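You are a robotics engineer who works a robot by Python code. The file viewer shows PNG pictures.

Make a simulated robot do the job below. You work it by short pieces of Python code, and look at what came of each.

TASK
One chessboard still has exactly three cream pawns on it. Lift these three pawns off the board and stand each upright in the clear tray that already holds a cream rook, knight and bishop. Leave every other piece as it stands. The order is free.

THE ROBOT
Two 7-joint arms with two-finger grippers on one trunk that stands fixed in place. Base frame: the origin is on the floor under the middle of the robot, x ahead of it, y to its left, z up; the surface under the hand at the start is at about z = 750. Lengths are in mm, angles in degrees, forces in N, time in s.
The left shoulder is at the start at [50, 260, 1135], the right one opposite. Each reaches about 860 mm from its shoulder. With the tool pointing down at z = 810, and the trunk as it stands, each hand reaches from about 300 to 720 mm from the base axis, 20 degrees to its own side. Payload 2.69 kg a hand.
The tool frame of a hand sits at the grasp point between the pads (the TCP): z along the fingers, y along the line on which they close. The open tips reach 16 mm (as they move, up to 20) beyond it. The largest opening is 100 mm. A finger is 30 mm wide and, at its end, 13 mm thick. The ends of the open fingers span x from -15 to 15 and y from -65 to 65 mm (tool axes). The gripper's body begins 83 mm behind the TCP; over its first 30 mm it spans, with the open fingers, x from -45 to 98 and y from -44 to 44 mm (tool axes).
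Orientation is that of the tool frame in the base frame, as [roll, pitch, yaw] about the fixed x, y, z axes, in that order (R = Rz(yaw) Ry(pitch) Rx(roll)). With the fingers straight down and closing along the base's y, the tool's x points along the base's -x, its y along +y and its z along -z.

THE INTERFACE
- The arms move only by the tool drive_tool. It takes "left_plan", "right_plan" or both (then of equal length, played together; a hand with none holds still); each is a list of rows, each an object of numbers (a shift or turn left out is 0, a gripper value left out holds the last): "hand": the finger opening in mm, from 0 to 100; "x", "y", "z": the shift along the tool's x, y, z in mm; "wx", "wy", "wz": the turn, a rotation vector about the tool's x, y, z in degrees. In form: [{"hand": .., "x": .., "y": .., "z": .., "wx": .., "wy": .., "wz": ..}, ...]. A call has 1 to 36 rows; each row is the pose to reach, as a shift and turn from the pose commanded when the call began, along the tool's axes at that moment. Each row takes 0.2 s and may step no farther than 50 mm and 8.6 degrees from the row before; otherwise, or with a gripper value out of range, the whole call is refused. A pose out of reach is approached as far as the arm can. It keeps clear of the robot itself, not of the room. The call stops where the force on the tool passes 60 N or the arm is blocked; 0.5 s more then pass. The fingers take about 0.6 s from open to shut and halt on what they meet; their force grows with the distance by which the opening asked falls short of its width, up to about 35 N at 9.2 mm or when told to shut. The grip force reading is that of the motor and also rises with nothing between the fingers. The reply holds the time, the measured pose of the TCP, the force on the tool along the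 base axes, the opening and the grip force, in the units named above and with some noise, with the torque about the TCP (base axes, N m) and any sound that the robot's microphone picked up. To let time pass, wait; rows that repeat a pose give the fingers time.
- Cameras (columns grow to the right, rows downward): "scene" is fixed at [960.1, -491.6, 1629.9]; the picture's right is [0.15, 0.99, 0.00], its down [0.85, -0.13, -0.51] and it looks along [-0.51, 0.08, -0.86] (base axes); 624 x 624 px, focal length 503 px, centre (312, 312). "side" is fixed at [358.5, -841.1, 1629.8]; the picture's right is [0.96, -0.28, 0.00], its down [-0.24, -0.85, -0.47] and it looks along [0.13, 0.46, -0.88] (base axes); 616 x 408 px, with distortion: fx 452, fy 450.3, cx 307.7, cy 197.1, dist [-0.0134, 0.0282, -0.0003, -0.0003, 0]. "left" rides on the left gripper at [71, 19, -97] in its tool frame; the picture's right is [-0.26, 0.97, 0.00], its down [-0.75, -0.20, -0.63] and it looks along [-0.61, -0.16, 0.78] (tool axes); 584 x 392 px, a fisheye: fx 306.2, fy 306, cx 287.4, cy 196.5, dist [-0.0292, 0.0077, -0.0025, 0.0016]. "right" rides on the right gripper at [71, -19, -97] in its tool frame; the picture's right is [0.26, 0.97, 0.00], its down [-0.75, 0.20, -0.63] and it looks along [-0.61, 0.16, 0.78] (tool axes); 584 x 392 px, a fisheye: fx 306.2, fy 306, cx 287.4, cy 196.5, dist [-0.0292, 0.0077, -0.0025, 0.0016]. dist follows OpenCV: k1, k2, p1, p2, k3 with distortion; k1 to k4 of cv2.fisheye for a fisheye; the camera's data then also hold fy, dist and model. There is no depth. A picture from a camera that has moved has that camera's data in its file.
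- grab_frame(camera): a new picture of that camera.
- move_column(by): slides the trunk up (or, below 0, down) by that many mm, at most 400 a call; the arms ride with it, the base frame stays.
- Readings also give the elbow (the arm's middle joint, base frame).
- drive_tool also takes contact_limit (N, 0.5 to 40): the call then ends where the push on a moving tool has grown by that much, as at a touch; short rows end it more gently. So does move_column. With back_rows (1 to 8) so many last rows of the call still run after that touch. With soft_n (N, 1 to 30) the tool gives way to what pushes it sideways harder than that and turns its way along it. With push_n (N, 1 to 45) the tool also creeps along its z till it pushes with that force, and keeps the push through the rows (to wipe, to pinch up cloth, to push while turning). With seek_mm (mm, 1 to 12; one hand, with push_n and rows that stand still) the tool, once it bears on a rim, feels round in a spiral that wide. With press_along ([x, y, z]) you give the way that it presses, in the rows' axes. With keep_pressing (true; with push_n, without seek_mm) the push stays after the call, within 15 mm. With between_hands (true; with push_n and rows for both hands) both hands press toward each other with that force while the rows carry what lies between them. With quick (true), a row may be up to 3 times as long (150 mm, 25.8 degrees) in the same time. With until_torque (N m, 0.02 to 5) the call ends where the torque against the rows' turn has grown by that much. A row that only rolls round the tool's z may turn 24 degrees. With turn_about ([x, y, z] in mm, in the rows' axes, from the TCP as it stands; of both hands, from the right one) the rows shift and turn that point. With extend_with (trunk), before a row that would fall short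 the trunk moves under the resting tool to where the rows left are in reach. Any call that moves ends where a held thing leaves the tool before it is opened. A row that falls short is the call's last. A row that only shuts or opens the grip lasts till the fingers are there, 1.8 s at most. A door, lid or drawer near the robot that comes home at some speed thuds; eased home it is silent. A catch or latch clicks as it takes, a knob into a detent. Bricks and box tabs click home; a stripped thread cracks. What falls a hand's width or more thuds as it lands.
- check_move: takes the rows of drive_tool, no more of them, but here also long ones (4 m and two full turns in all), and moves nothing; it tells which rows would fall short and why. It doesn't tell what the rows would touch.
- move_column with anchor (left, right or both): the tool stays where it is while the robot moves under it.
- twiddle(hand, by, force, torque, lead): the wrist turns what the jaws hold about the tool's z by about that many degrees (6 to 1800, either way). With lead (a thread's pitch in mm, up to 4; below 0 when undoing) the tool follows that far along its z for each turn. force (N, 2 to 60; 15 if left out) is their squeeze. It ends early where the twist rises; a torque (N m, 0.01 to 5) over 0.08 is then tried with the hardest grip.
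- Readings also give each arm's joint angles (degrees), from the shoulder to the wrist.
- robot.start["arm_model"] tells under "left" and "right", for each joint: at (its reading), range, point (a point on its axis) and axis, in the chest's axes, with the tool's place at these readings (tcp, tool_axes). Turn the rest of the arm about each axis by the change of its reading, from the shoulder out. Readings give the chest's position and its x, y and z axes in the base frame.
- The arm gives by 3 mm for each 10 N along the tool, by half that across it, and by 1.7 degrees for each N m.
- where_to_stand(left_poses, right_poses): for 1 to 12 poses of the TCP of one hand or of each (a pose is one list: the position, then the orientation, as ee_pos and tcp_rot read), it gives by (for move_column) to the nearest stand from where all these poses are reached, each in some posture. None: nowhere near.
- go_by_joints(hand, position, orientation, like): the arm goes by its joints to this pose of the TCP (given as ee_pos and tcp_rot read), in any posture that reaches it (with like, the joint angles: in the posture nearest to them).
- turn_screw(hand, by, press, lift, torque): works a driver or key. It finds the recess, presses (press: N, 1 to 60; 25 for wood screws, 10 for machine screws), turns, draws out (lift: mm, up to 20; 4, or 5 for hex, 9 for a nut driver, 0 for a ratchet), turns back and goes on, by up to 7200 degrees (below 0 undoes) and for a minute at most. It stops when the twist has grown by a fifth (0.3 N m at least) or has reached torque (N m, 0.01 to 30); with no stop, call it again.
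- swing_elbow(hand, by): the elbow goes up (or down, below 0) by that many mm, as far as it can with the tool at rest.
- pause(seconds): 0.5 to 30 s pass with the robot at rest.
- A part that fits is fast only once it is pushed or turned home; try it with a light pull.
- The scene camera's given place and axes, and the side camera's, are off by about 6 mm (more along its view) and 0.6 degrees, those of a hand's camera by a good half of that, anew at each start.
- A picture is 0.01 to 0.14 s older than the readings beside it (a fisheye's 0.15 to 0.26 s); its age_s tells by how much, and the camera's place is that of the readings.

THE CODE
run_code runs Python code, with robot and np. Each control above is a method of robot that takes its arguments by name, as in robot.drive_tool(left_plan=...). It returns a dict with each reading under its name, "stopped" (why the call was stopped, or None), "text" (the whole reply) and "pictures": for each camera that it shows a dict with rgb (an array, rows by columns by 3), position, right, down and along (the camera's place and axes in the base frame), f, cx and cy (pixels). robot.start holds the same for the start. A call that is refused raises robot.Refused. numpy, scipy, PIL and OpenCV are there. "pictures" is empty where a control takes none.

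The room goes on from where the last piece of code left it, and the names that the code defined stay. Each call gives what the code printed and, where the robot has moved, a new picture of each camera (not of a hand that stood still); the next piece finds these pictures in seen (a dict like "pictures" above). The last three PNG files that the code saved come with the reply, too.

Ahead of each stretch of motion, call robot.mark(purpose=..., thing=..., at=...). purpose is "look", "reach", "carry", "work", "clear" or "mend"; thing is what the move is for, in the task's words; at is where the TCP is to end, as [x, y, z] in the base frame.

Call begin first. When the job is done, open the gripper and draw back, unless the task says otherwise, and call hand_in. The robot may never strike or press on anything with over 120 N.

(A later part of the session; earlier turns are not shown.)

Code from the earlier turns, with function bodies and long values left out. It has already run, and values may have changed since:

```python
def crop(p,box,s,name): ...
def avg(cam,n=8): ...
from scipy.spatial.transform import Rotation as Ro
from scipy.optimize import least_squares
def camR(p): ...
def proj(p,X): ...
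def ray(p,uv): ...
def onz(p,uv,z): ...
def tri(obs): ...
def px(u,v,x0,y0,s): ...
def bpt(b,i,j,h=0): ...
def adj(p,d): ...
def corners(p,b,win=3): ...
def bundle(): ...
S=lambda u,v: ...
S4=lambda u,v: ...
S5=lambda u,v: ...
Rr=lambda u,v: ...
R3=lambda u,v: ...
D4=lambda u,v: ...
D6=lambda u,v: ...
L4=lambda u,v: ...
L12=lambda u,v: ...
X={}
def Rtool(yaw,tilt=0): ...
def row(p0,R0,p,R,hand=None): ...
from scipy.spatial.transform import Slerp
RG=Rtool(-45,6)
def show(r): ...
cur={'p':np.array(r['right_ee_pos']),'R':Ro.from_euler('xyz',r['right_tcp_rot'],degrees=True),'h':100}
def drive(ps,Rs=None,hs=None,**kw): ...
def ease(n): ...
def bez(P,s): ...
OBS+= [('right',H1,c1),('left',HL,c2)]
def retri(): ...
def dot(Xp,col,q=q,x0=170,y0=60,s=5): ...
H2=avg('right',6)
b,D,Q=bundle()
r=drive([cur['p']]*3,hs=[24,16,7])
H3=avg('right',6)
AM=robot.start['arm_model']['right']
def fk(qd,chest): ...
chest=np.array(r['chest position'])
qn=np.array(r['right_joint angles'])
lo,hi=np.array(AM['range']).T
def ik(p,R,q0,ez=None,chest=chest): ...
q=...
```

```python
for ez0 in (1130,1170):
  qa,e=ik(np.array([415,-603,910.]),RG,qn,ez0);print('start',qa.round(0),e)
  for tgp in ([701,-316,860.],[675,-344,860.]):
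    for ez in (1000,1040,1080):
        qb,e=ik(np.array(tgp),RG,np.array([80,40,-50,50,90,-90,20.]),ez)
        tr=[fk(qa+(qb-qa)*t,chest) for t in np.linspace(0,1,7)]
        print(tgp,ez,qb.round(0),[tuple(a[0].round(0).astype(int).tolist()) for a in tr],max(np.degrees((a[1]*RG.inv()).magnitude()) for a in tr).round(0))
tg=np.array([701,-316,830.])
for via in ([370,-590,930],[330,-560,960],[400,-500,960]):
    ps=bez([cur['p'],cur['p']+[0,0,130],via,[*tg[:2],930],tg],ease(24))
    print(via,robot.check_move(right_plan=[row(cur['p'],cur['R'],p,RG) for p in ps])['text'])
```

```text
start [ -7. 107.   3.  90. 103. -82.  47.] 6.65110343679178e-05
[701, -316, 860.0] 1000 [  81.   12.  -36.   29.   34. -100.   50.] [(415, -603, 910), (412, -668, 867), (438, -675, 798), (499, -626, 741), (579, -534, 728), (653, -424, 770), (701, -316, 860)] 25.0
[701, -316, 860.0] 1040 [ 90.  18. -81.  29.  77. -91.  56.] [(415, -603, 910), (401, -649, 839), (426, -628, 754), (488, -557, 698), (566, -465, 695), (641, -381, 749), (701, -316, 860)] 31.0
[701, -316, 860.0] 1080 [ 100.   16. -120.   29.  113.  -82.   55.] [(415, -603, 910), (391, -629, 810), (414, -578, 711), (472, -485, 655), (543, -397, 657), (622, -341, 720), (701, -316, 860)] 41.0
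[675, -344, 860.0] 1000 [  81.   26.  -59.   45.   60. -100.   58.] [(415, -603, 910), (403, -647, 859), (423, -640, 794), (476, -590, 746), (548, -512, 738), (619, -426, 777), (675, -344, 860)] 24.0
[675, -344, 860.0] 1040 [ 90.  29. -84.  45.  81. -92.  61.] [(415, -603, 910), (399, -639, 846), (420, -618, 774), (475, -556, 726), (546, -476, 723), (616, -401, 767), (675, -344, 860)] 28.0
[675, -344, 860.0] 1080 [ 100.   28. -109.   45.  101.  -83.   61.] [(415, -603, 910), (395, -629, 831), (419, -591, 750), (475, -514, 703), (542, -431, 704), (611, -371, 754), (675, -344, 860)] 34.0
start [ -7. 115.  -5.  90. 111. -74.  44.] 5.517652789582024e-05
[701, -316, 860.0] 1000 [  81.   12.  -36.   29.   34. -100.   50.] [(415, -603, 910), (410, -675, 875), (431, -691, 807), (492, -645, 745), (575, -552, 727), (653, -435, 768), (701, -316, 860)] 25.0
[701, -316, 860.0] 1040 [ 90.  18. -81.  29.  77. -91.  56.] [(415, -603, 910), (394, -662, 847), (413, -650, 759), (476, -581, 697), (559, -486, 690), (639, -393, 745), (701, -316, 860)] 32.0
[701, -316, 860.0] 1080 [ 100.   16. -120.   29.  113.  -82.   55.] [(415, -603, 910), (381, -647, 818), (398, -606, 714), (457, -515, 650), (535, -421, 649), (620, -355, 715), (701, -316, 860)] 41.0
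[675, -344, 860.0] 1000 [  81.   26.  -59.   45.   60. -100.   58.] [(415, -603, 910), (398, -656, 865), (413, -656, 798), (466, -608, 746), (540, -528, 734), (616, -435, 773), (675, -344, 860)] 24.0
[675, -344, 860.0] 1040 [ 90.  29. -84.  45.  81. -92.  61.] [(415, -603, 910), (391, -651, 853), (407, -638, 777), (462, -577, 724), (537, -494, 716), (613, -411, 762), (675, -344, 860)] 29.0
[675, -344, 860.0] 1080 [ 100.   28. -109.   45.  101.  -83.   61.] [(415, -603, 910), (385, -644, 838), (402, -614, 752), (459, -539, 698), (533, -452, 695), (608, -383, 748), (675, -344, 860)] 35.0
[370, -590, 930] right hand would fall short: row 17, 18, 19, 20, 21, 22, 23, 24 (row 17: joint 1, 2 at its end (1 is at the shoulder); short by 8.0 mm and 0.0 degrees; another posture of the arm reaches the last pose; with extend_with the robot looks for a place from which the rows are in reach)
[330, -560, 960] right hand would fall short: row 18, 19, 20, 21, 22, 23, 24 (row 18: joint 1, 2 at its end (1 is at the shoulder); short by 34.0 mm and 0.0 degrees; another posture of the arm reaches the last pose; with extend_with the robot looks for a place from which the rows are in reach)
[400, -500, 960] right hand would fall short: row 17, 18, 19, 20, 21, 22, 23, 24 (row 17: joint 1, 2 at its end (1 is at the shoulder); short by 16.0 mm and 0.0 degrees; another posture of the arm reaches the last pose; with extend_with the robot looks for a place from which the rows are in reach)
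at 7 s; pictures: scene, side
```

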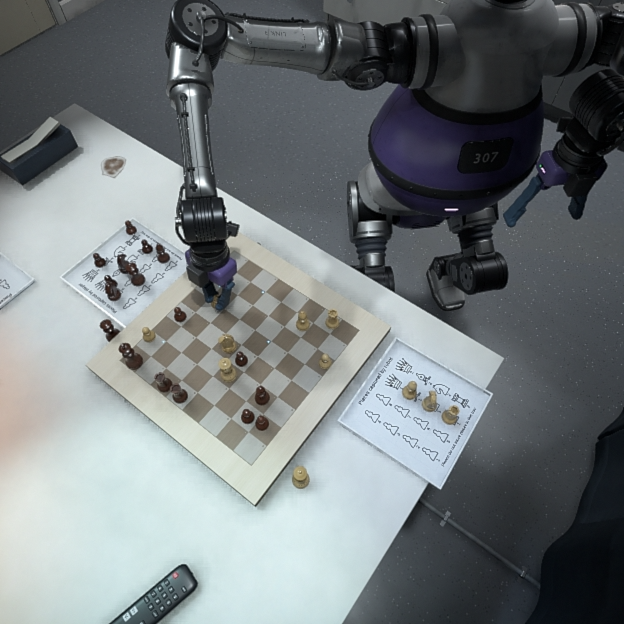

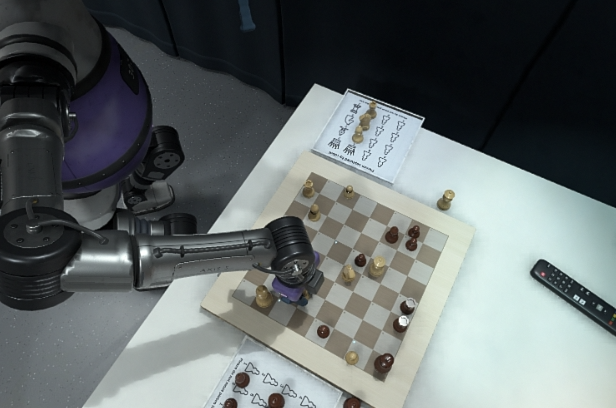

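```python
for ez0 in (1130,1180):
  qa,e=ik(np.array([416,-600,905.]),RG,qn,ez0);print('start',qa.round(0),e)
  for tgp in ([440,-570,915.],[470,-540,915.],[510,-500,915.]):
    for ez in (940,970,1000):
        qb,e=ik(np.array(tgp),RG,np.array([50,60,-30,80,70,-100,50.]),ez)
        tr=[fk(qa+(qb-qa)*t,chest) for t in np.linspace(0,1,5)]
        print(tgp,ez,qb.round(0),round(e,1),[tuple(a[0].round(0).astype(int).tolist()) for a in tr[1:-1]],max(np.degrees((a[1]*RG.inv()).magnitude()) for a in tr).round(0))
```

```text
start [ -7. 107.   3.  91. 102. -81.  47.] 6.52521253991299e-05
[440, -570, 915.0] 940 [  44.   71.  -16.   91.   70. -115.   50.] 0.5 [(398, -616, 901), (397, -615, 895), (413, -598, 897)] 3.0
[440, -570, 915.0] 970 [  45.   71.  -17.   91.   70. -115.   50.] 0.0 [(398, -617, 901), (397, -615, 895), (413, -598, 897)] 3.0
[440, -570, 915.0] 1000 [  55.   77.  -33.   91.   77. -109.   52.] 0.0 [(395, -618, 901), (394, -616, 893), (411, -598, 895)] 5.0
[470, -540, 915.0] 940 [  55.   67.  -27.   89.   69. -115.   53.] 0.6 [(396, -619, 894), (402, -610, 882), (430, -582, 884)] 6.0
[470, -540, 915.0] 970 [  55.   67.  -28.   89.   69. -115.   54.] 0.0 [(396, -619, 894), (402, -611, 882), (430, -582, 884)] 6.0
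[470, -540, 915.0] 1000 [  65.   72.  -44.   89.   76. -109.   56.] 0.0 [(394, -620, 893), (399, -610, 879), (429, -580, 882)] 8.0
[510, -500, 915.0] 940 [  64.   60.  -36.   85.   67. -115.   57.] 0.6 [(396, -621, 884), (412, -604, 862), (457, -560, 868)] 9.0
[510, -500, 915.0] 970 [  64.   60.  -37.   85.   67. -115.   57.] 0.1 [(396, -621, 884), (412, -604, 862), (457, -560, 868)] 9.0
[510, -500, 915.0] 1000 [  73.   64.  -51.   85.   74. -109.   59.] 0.0 [(394, -621, 882), (411, -601, 859), (457, -555, 865)] 11.0
start [ -8. 117.  -7.  91. 113. -71.  44.] 5.878808346466959e-05
[440, -570, 915.0] 940 [  44.   71.  -16.   91.   70. -115.   50.] 0.5 [(394, -618, 902), (392, -618, 894), (409, -601, 895)] 3.0
[440, -570, 915.0] 970 [  45.   71.  -17.   91.   70. -115.   50.] 0.0 [(393, -619, 902), (391, -618, 894), (409, -601, 894)] 3.0
[440, -570, 915.0] 1000 [  55.   77.  -33.   91.   77. -109.   52.] 0.0 [(388, -623, 902), (384, -622, 891), (404, -602, 891)] 5.0
[470, -540, 915.0] 940 [  55.   67.  -27.   89.   69. -115.   53.] 0.6 [(390, -622, 895), (394, -616, 880), (425, -586, 881)] 6.0
[470, -540, 915.0] 970 [  55.   67.  -28.   89.   69. -115.   54.] 0.0 [(390, -623, 895), (393, -616, 879), (425, -586, 881)] 6.0
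[470, -540, 915.0] 1000 [  65.   72.  -44.   89.   76. -109.   56.] 0.0 [(384, -627, 894), (387, -618, 876), (421, -586, 876)] 8.0
[510, -500, 915.0] 940 [  64.   60.  -36.   85.   67. -115.   57.] 0.6 [(388, -627, 885), (402, -612, 859), (450, -566, 863)] 9.0
[510, -500, 915.0] 970 [  64.   60.  -37.   85.   67. -115.   57.] 0.1 [(388, -627, 885), (402, -612, 859), (450, -566, 862)] 9.0
[510, -500, 915.0] 1000 [  73.   64.  -51.   85.   74. -109.   59.] 0.0 [(384, -630, 883), (397, -612, 855), (448, -563, 858)] 12.0
at 7 s; pictures: none, as the robot has not moved
```

```python
robot.mark(purpose='carry',thing='cream pawn',at=[701,-316,781])
r=drive(bez([cur['p'],cur['p']+[0,0,70],[420,-597,915]],ease(7)))
H4=avg('right',4)
crop(H4,(170,90,410,310),5,'a.png')
qa=np.array(r['right_joint angles']);chest=np.array(r['chest position'])
tgp=np.array([455,-555,918.])
qb,e=ik(tgp,RG,np.array([50,60,-30,80,70,-100,50.]),992,chest)
tr=[fk(qa+(qb-qa)*t,chest) for t in np.linspace(0,1,7)]
print(qb.round(0),e,[tuple(a[0].round(0).astype(int).tolist()) for a in tr])
```

```text
None {'t': 8.9, 'right_ee_pos': [420.2, -596.9, 914.7], 'right_tcp_rot': [179.9, 5.8, 134.8], 'right_force': [0.5, 0.0, -0.2], 'right_torque': [0.05, 0.02, 0.03], 'right_gripper_width': 12.9, 'right_grasp_force': 18.6, 'right_joint angles': [-8.2, 116.2, -3.8, 90.4, 112.3, -74.0, 44.8], 'right_elbow': [91.8, -559.1, 1173.7], 'chest position': [-0.6, 1.4, 1035.2]}
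   right joints allow a turn about the tool's z of: [150.0, -220.0]
[  58.   73.  -34.   90.   75. -111.   53.] 4.054909493059303e-05 [(419, -595, 915), (396, -616, 911), (385, -624, 902), (388, -619, 892), (403, -604, 888), (426, -582, 896), (455, -555, 918)]
at 9 s; pictures: scene, right, side, a.png
```

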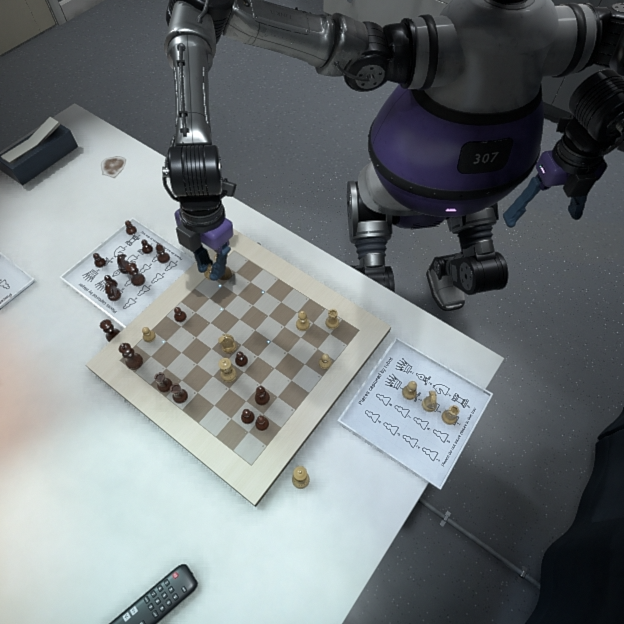

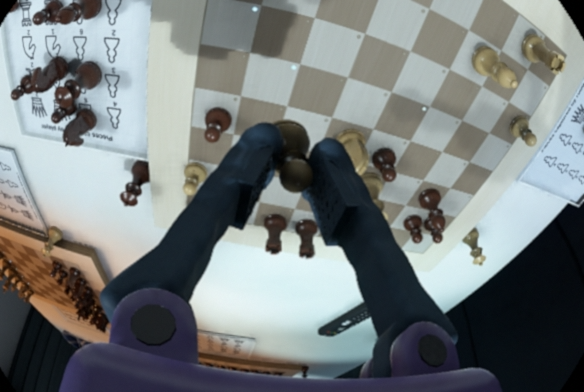

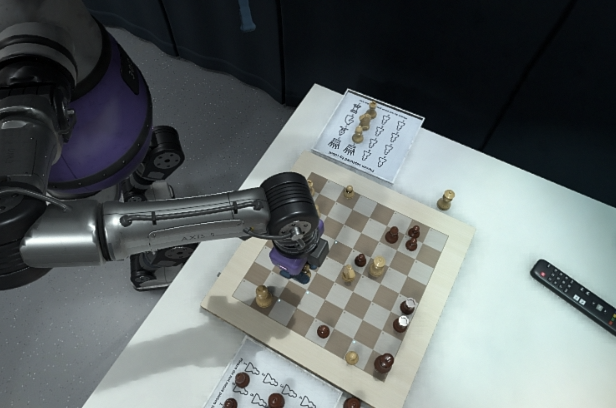

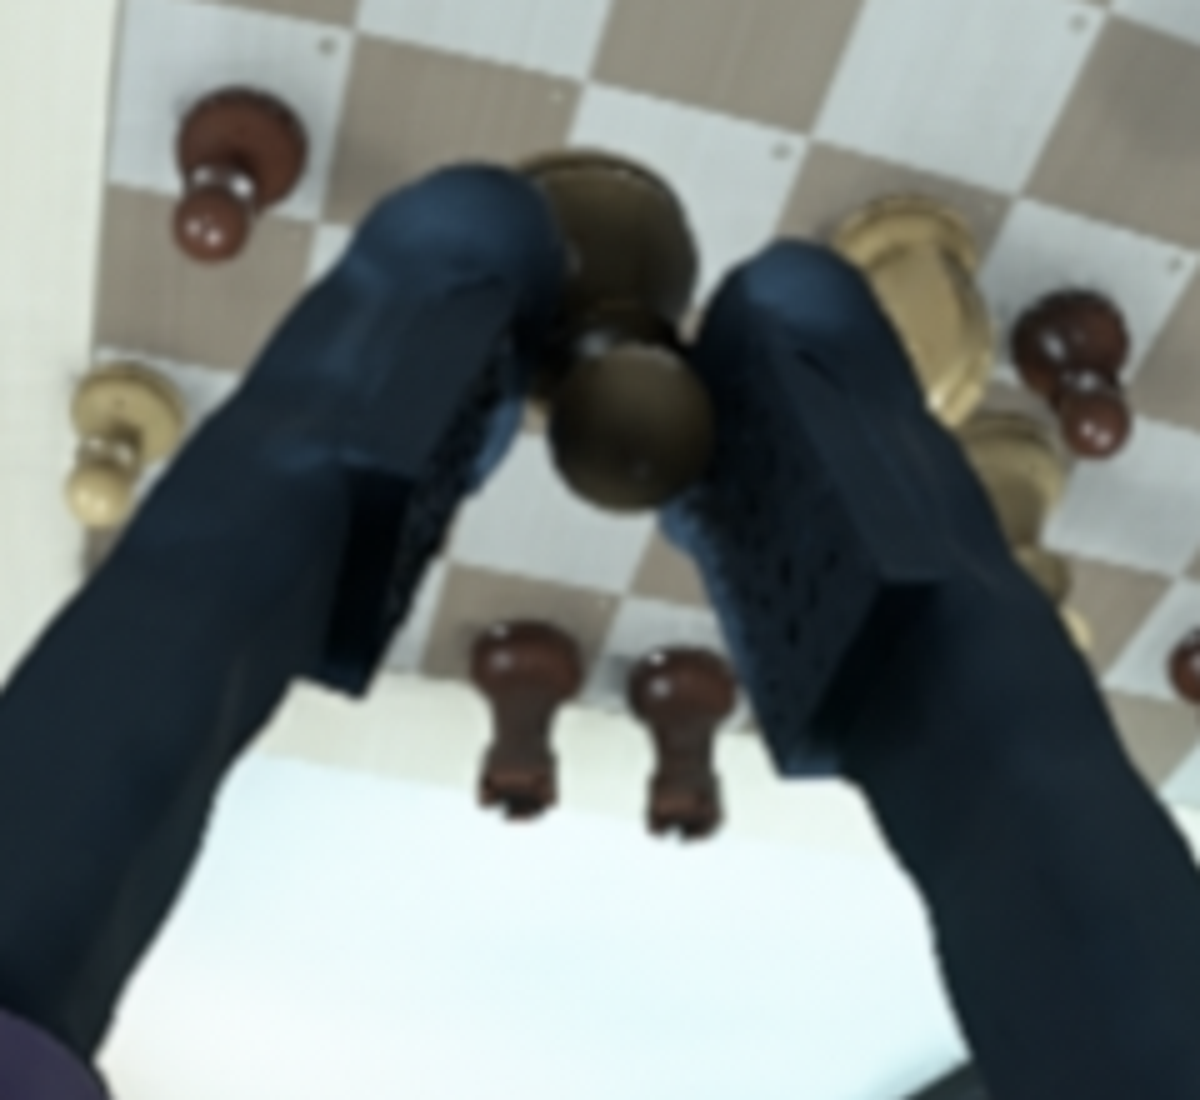

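```python
r=robot.go_by_joints(hand='right',position=tgp.tolist(),orientation=RG.as_euler('xyz',degrees=True).tolist(),like=qb.tolist());show(r)
cur['p']=tgp.copy();cur['R']=RG
H5=avg('right',4);S5p=avg('side',6);SC=avg('scene',6)
crop(H5,(170,90,410,310),5,'a.png')
u=proj(Q[1],tgp)[0].astype(int);crop(S5p,(u[0]-40,u[1]-40,u[0]+40,u[1]+40),10,'b.png')
u=proj(Q[0],tgp)[0].astype(int);crop(SC,(u[0]-40,u[1]-40,u[0]+40,u[1]+40),10,'c.png')
for k in ['i8','i4','i3','i7']:
    tg=X[k]+[0,0,30]
    ps=bez([cur['p'],[*tg[:2],918],tg],ease(22))
    print(k,robot.check_move(right_plan=[row(cur['p'],cur['R'],p,RG) for p in ps])['text'])
```

```text
None {'t': 11.8, 'right_ee_pos': [454.0, -556.3, 916.8], 'right_tcp_rot': [179.9, 6.1, 134.8], 'right_force': [0.4, 0.4, 0.1], 'right_torque': [-0.02, -0.03, 0.03], 'right_gripper_width': 12.9, 'right_grasp_force': 19.2, 'right_joint angles': [58.4, 73.8, -35.4, 90.2, 75.5, -110.2, 53.5], 'right_elbow': [142.9, -572.9, 994.0], 'chest position': [-0.5, 0.0, 1035.4]}
i8 every row is in reach
i4 every row is in reach
i3 every row is in reach
i7 every row is in reach
at 12 s; pictures: scene, right, side, a.png, b.png, c.png
```

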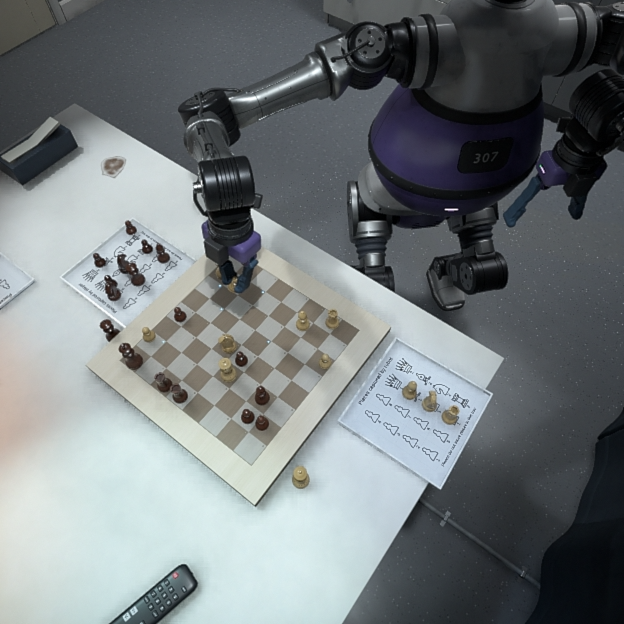

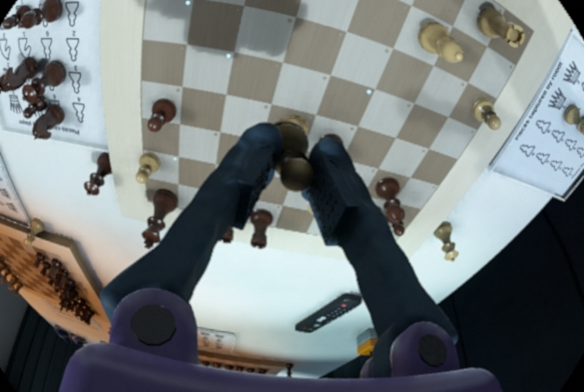

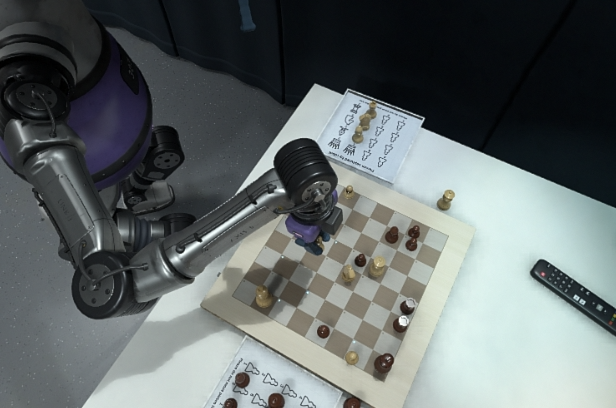

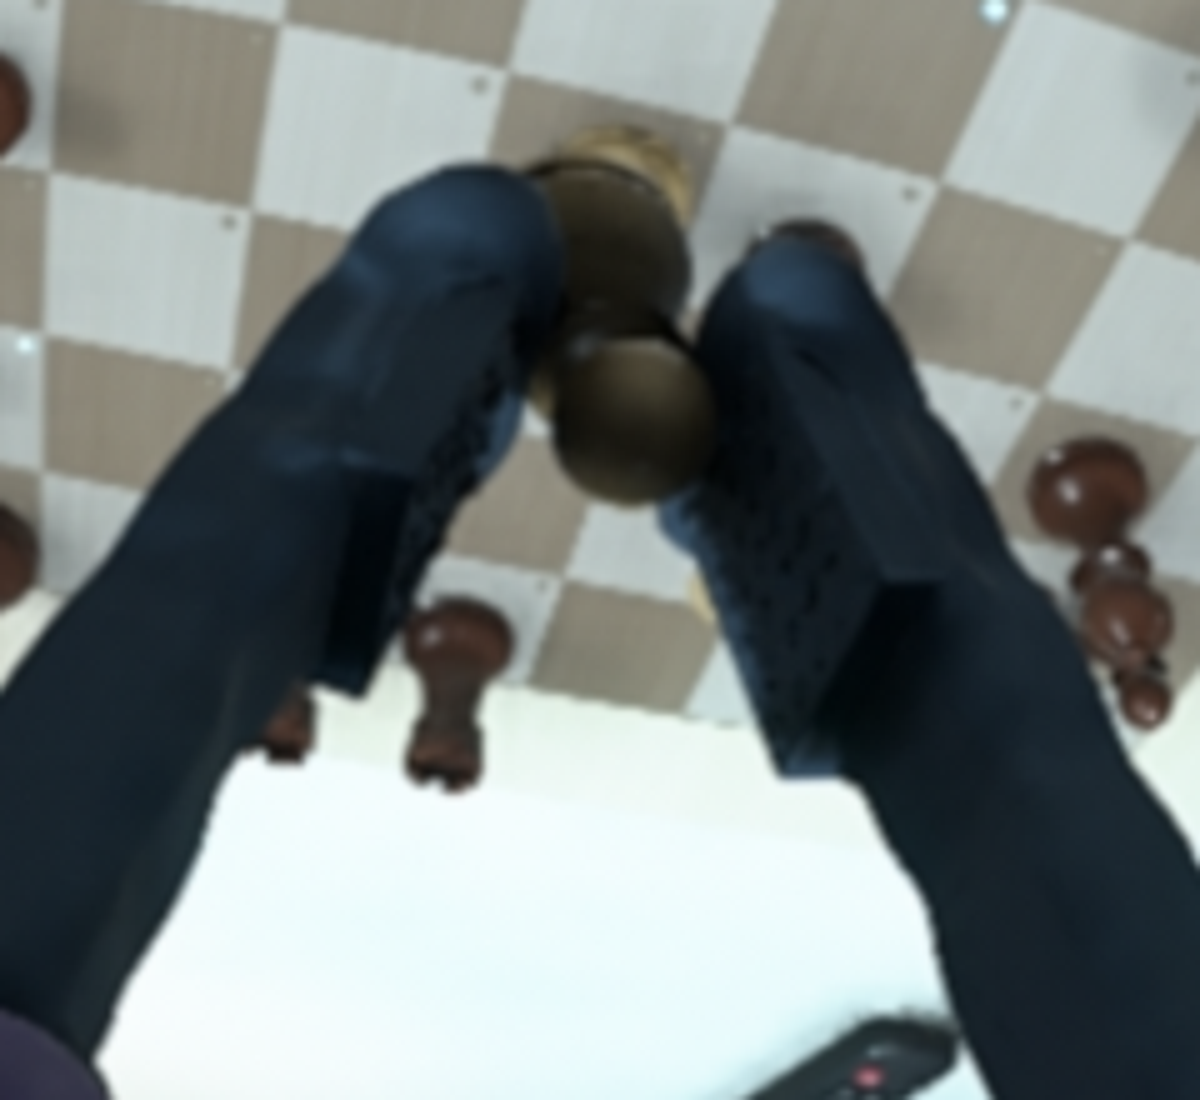

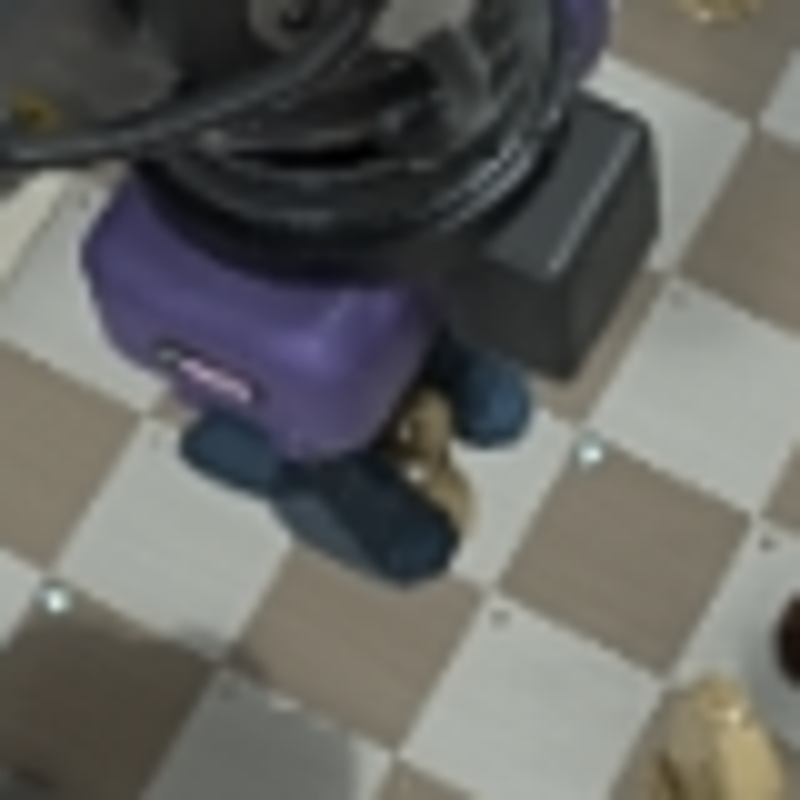

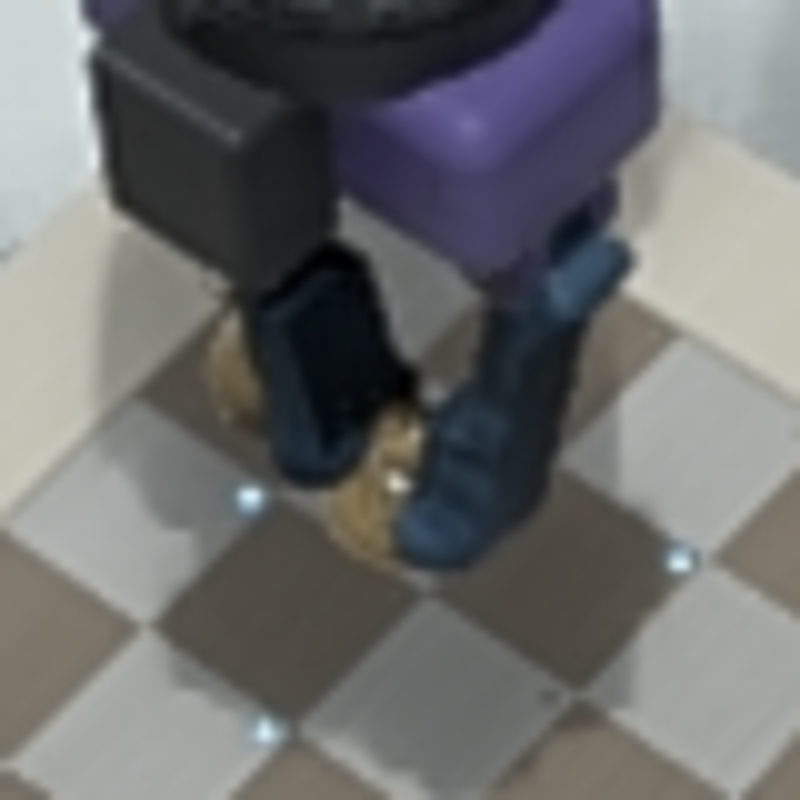

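```python
def toolcam(p,pm,Rm):
    q=adj(p,D['right']);q['position']=Rm.inv().apply(q['position']-pm)
    for k in['right','down','along']:q[k]=Rm.inv().apply(q[k])
    return q
TC=toolcam(H5,np.array(r['right_ee_pos']),Ro.from_euler('xyz',r['right_tcp_rot'],degrees=True))
def axis(hd,bs,L=23.5,hz=3):
    h=onz(TC,px(*hd,170,90,5),hz);d=ray(TC,px(*bs,170,90,5));o=TC['position']-h
    t=-o@d+np.sqrt((o@d)**2-o@o+L*L);B_=TC['position']+t*d
    return h,B_,(h-B_)/L
print('ref',axis((626,437),(630,278)),RG.inv().apply([0,0,1]))
h,B_,ax=axis((633,421),(563,281));print(h,B_,ax)
for tilt,roll in((2,13),(4,13),(6,13)):
    RP=Rtool(-45,tilt)*Ro.from_euler('x',-roll,degrees=True);print(RP.apply(ax).round(2))
    tg=X['i2']+[0,0,30]
    s=ease(18);ps=bez([cur['p'],[650,-370,918],[*tg[:2],880],tg],s);Rs=Slerp([0,1],Ro.concatenate([RG,RP]))(np.minimum(1,s*1.5))
    print(robot.check_move(right_plan=[row(cur['p'],cur['R'],p,Rs[i]) for i,p in enumerate(ps)])['text'],ik(tg,RP,np.array([80,40,-50,50,90,-90,20.]),1000)[0].round(0))
```

```text
ref (array([2.75948889, 0.16160574, 3.        ]), array([ 4.39730012,  0.50161991, 26.44039174]), array([-0.0696941 , -0.01446869, -0.99746348])) [-1.04528463e-01  6.93889390e-18 -9.94521895e-01]
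[4.42131853 0.27571196 3.        ] [ 2.86889929 -5.50813941 25.72415142] [ 0.06606039  0.24612134 -0.96698517]
[-0.06  0.09  0.99]
every row is in reach [ 83.  14. -78.  20.  85. -76.  49.]
[-0.08  0.11  0.99]
every row is in reach [ 83.  17. -82.  26.  86. -74.  53.]
[-0.1   0.14  0.99]
every row is in reach [ 83.  19. -84.  31.  86. -72.  56.]
at 12 s; pictures: scene, side
```

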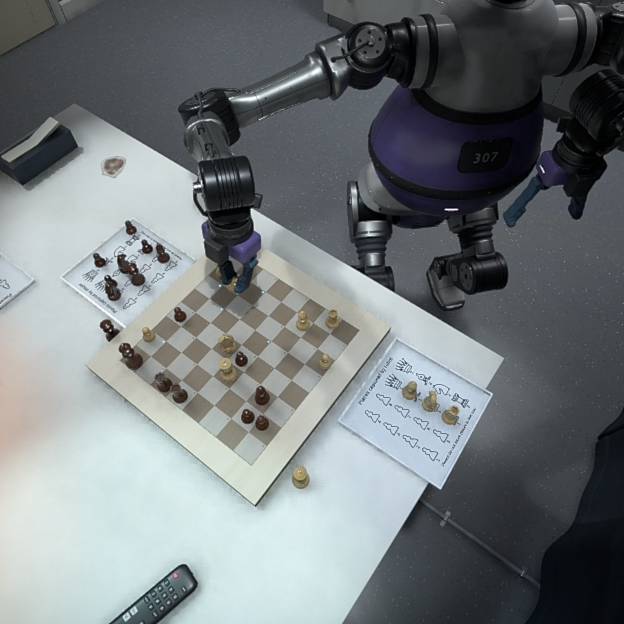

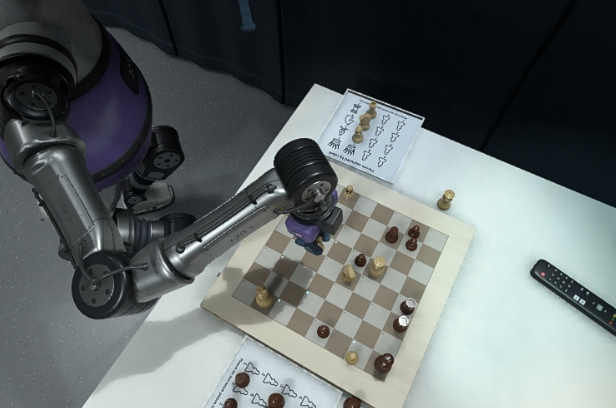

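```python
RP=Rtool(-45,2)*Ro.from_euler('x',-15,degrees=True)
tg=np.array([727,-291,796.])
robot.mark(purpose='carry',thing='cream pawn',at=[727,-291,782])
s=ease(16);ps=bez([cur['p'],[650,-375,918],[*tg[:2],880],tg],s);Rs=Slerp([0,1],Ro.concatenate([RG,RP]))(np.minimum(1,s*1.5))
r=drive(ps,Rs)
H6=avg('right',4);S6=avg('side',6);SC=avg('scene',6)
crop(H6,(170,90,410,310),5,'a.png')
def views(p,w=40,s=10):
    u=proj(Q[1],p)[0].astype(int);crop(avg('side',5),(u[0]-w,u[1]-w,u[0]+w,u[1]+w),s,'b.png')
    u=proj(Q[0],p)[0].astype(int);crop(avg('scene',5),(u[0]-w,u[1]-w,u[0]+w,u[1]+w),s,'c.png')
views(tg)
```

```text
None {'t': 15.4, 'right_ee_pos': [726.9, -290.4, 796.7], 'right_tcp_rot': [165.0, 2.1, 134.8], 'right_force': [0.1, 0.4, -0.1], 'right_torque': [0.01, -0.02, 0.01], 'right_gripper_width': 12.9, 'right_grasp_force': 19.3, 'right_joint angles': [77.8, 17.6, -54.1, 29.7, 63.9, -81.7, 51.5], 'right_elbow': [363.8, -347.9, 976.5], 'chest position': [0.2, -0.8, 1034.7]}
   right joints allow a turn about the tool's z of: [120.0, -220.0]
at 15 s; pictures: scene, right, side, a.png, b.png, c.png
```

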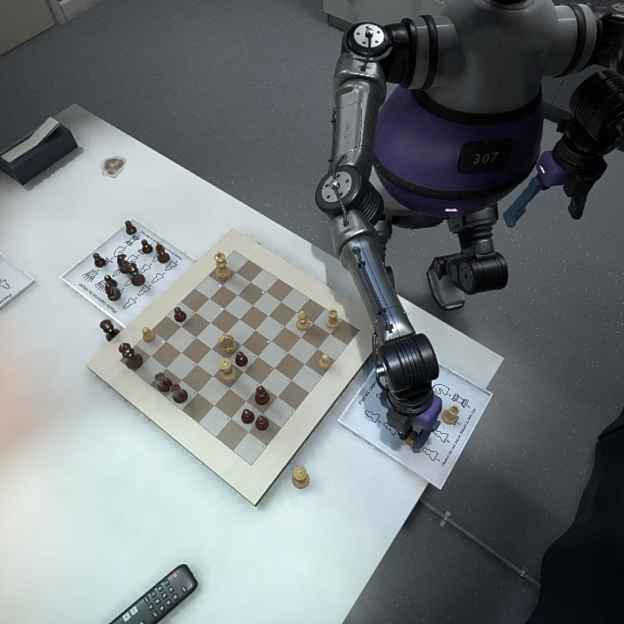

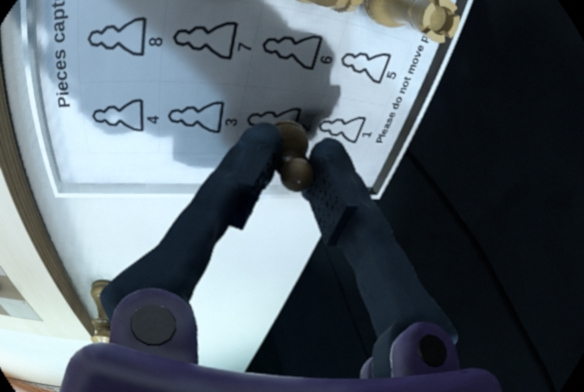

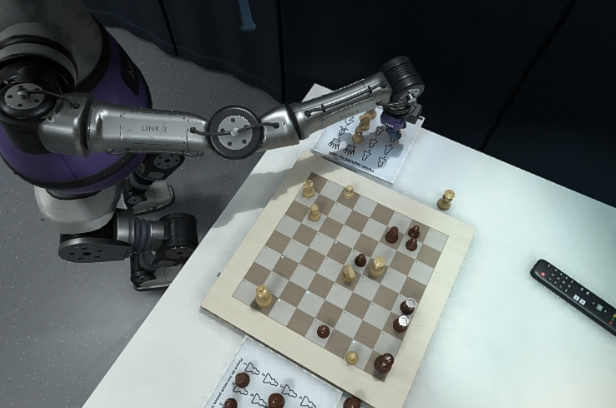

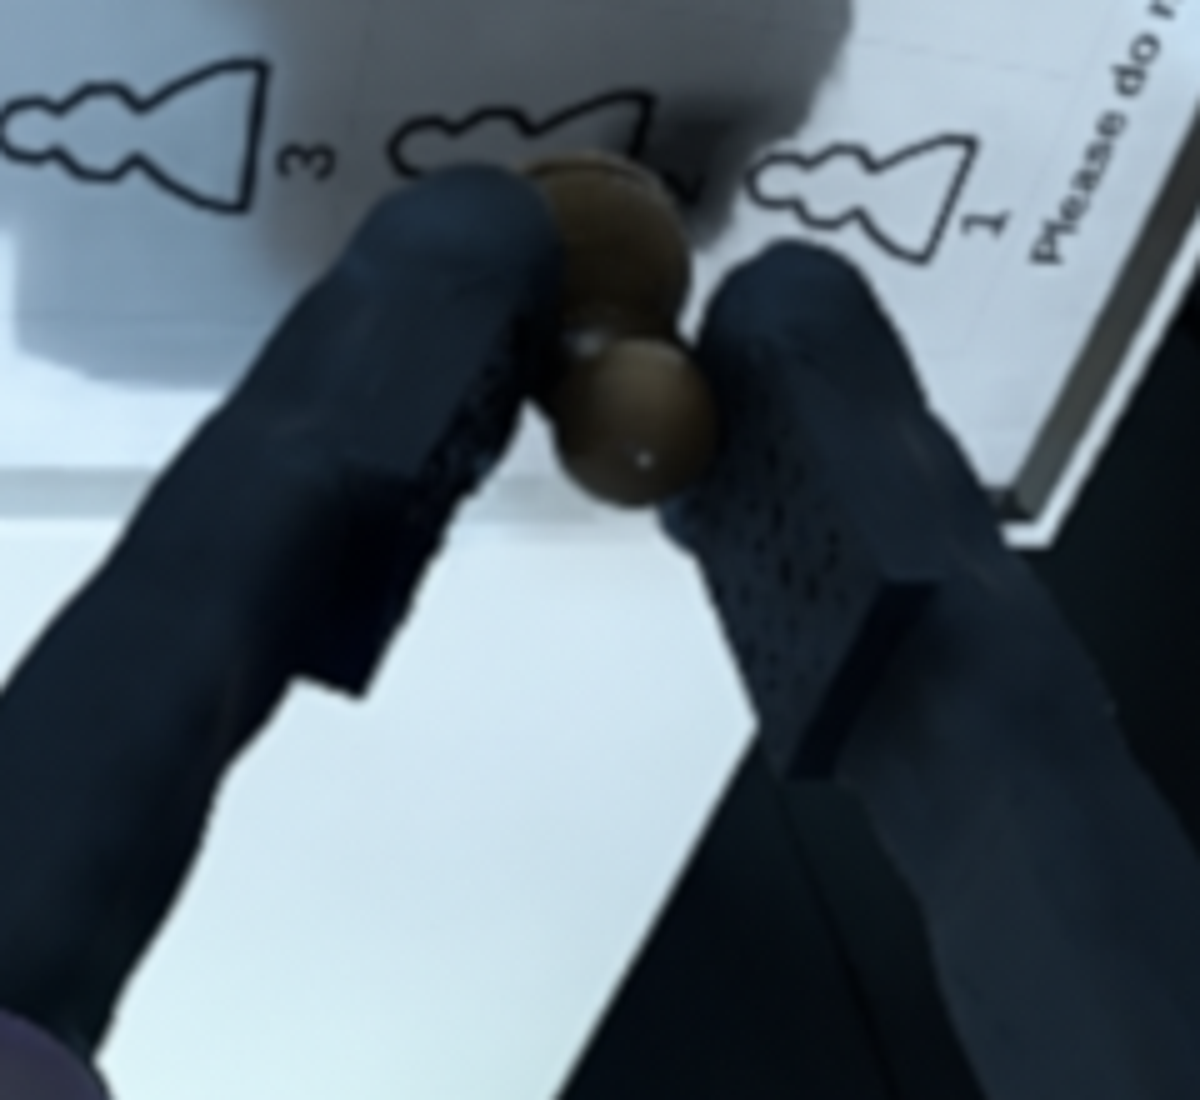

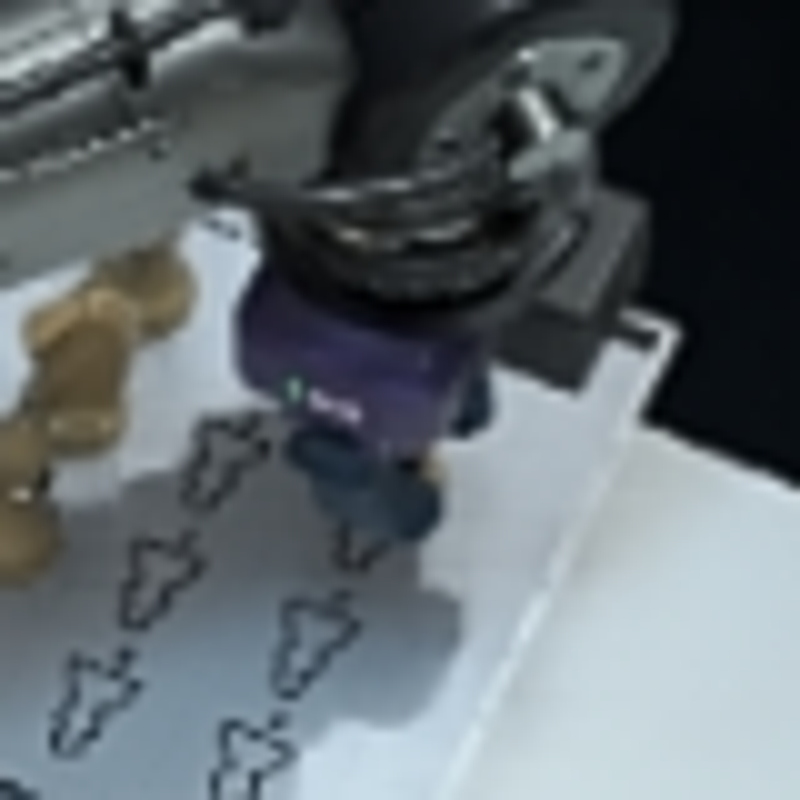

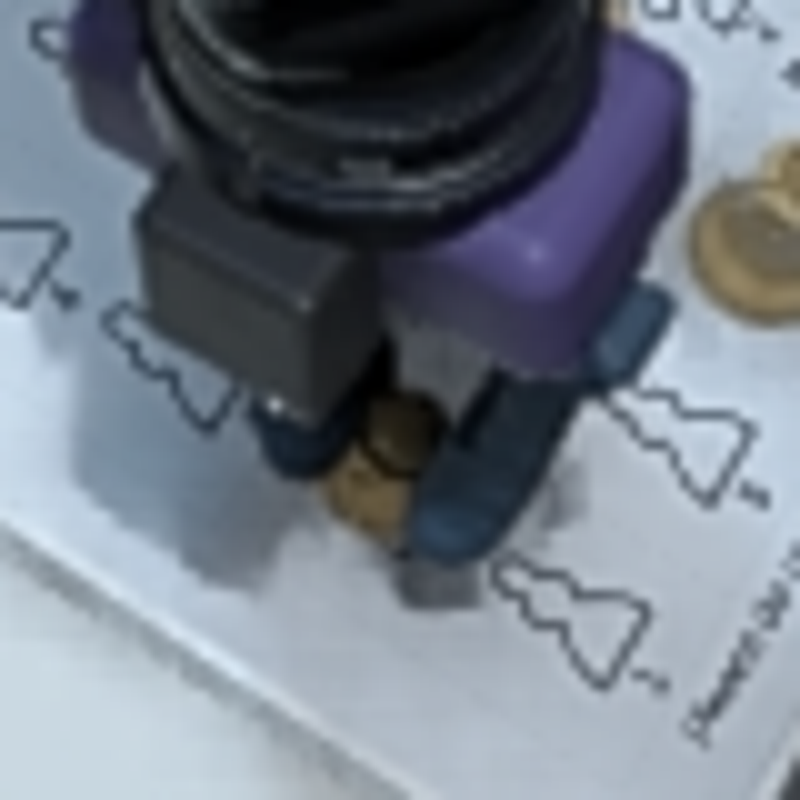

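```python
robot.mark(purpose='carry',thing='cream pawn',at=[728,-291,782])
r=drive([np.array([728,-291,z]) for z in (792,788,785.5,784,782.5,781,779.5,778)],contact_limit=2.5)
H7=avg('right',4);crop(H7,(170,90,410,310),5,'a.png');views(tg)
```

```text
stopped in row 6 (right hand): the force on the tool changed by as much as was asked; the commanded pose now lies on the row's line, as far along as the tool got {'t': 17.1, 'right_ee_pos': [728.1, -290.5, 784.4], 'right_tcp_rot': [165.0, 2.1, 134.8], 'right_force': [0.2, -0.3, 0.3], 'right_torque': [0.01, 0.02, 0.02], 'right_gripper_width': 12.9, 'right_grasp_force': 18.9, 'right_joint angles': [77.3, 16.7, -53.9, 27.6, 63.6, -80.2, 50.4], 'right_elbow': [364.5, -339.4, 973.3], 'chest position': [0.2, -0.8, 1034.6]}
   right joints allow a turn about the tool's z of: [120.0, -220.0]
   stopped in row 6 (right hand): the force on the tool changed by as much as was asked; the commanded pose now lies on the row's line, as far along as the tool got
at 17 s; pictures: scene, right, side, a.png, b.png, c.png
```

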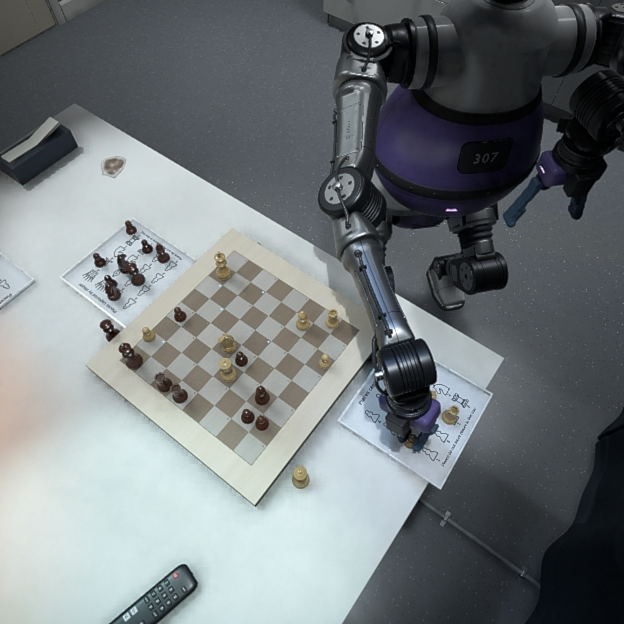

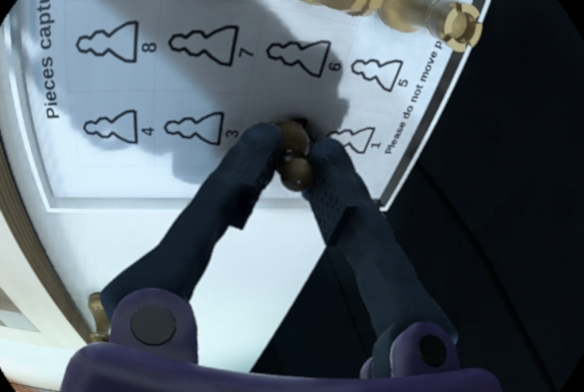

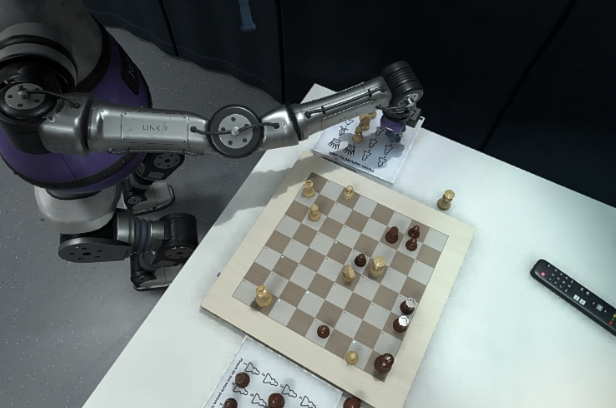

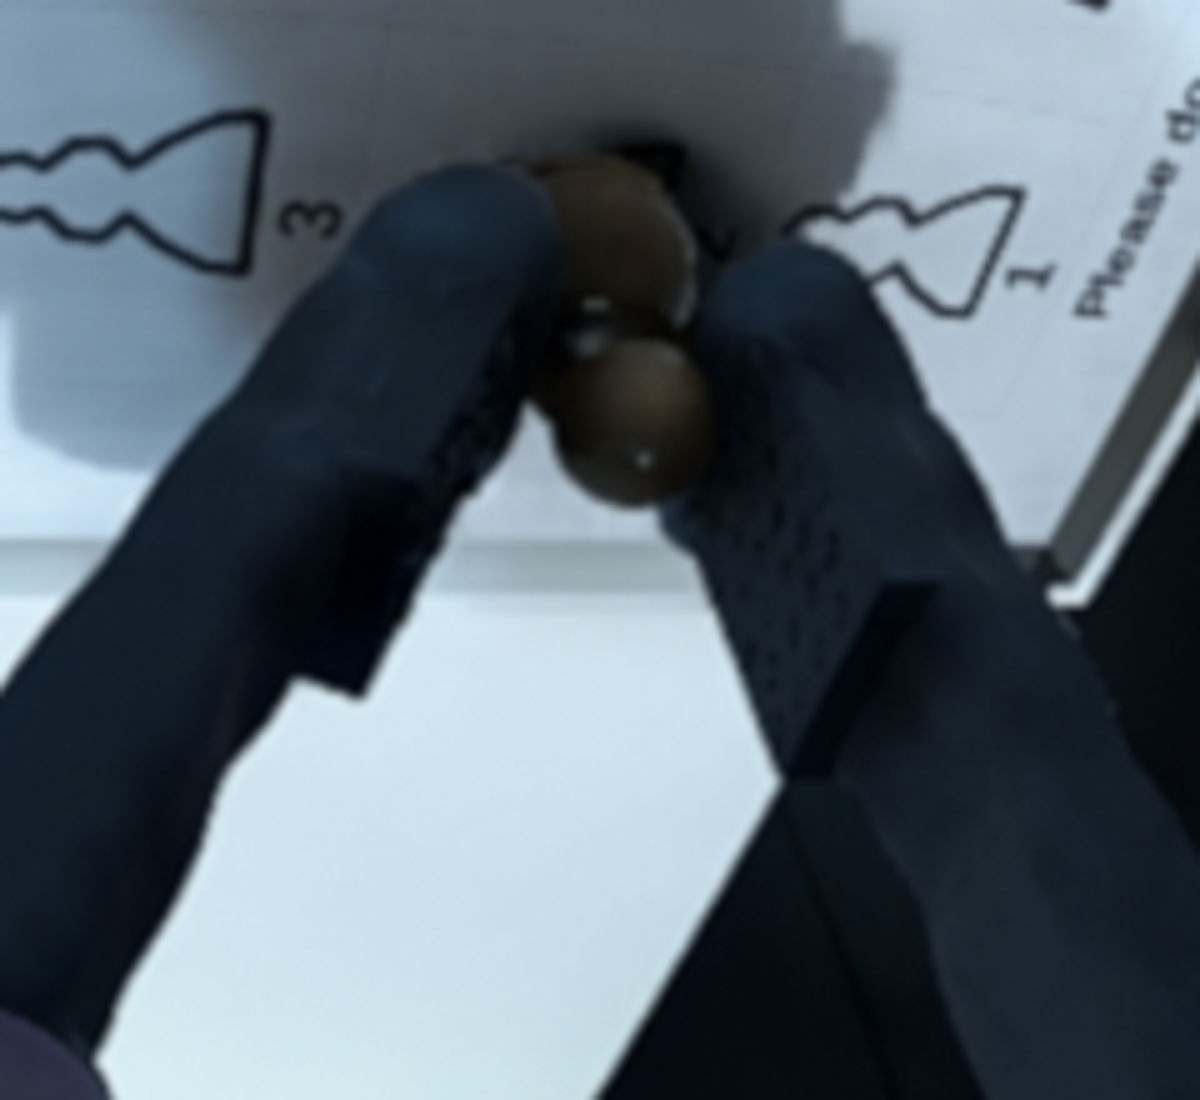

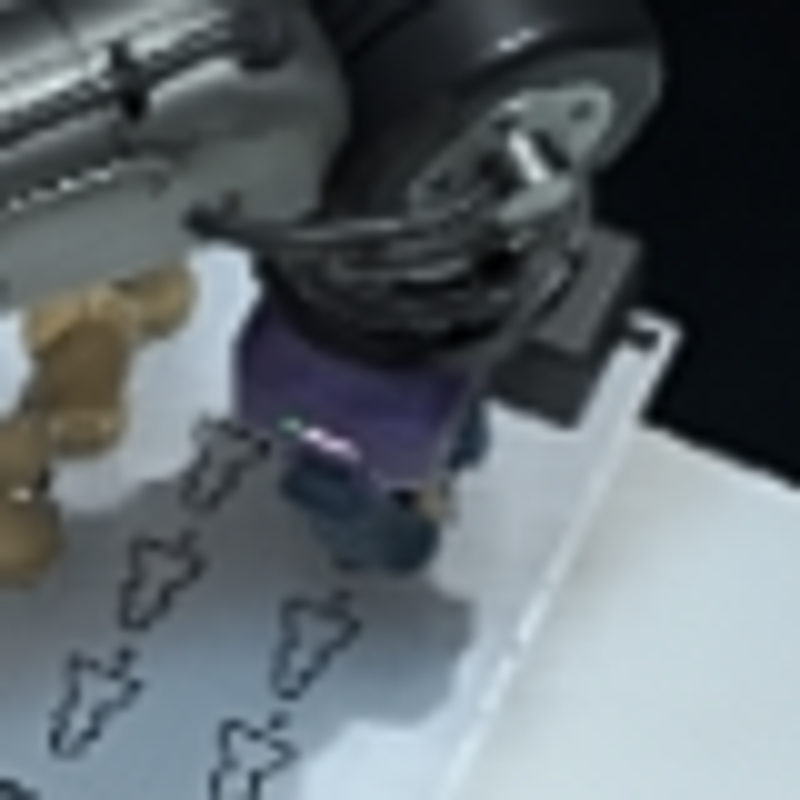

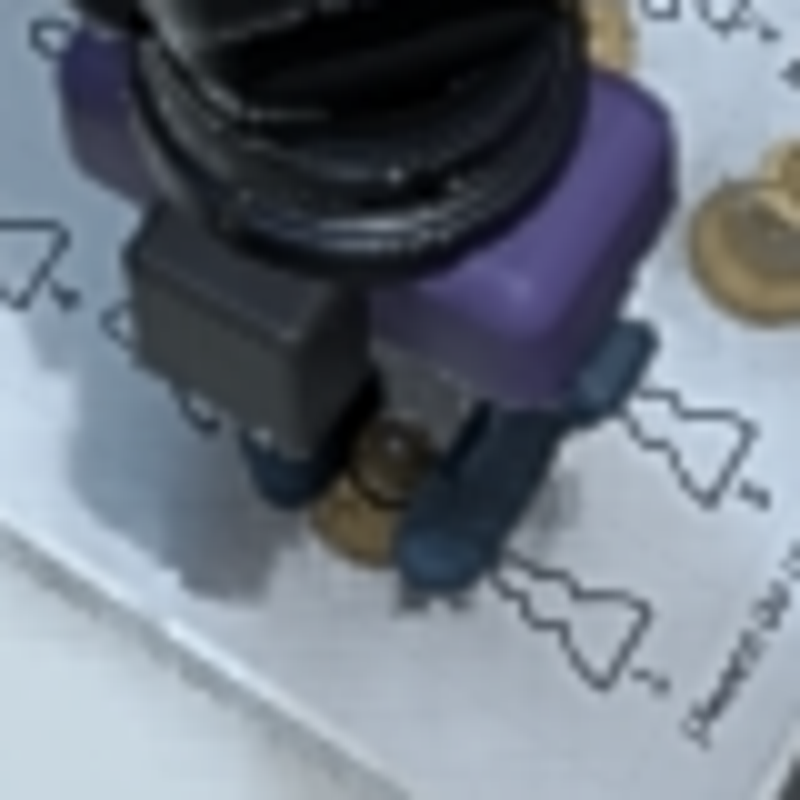

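```python
cur['p']=np.array([728,-291,784.2])
robot.mark(purpose='clear',thing='cream pawn',at=[728,-291,784])
r=drive([cur['p']]*3,hs=[15,24,34])
H7=avg('right',4);crop(H7,(170,90,410,310),4,'a.png')
```

```text
None {'t': 18.1, 'right_ee_pos': [728.1, -290.5, 784.4], 'right_tcp_rot': [165.0, 2.1, 134.8], 'right_force': [-0.1, -0.7, 0.2], 'right_mean force': [-0.06, 0.22, 0.02], 'right_torque': [-0.01, 0.0, -0.03], 'right_gripper_width': 33.7, 'right_grasp_force': 0.0, 'right_joint angles': [77.3, 16.8, -53.9, 27.6, 63.6, -80.3, 50.4], 'right_elbow': [364.5, -339.4, 973.3], 'chest position': [0.2, -0.8, 1034.7]}
   right joints allow a turn about the tool's z of: [120.0, -220.0]
at 18 s; pictures: scene, right, side, a.png
```

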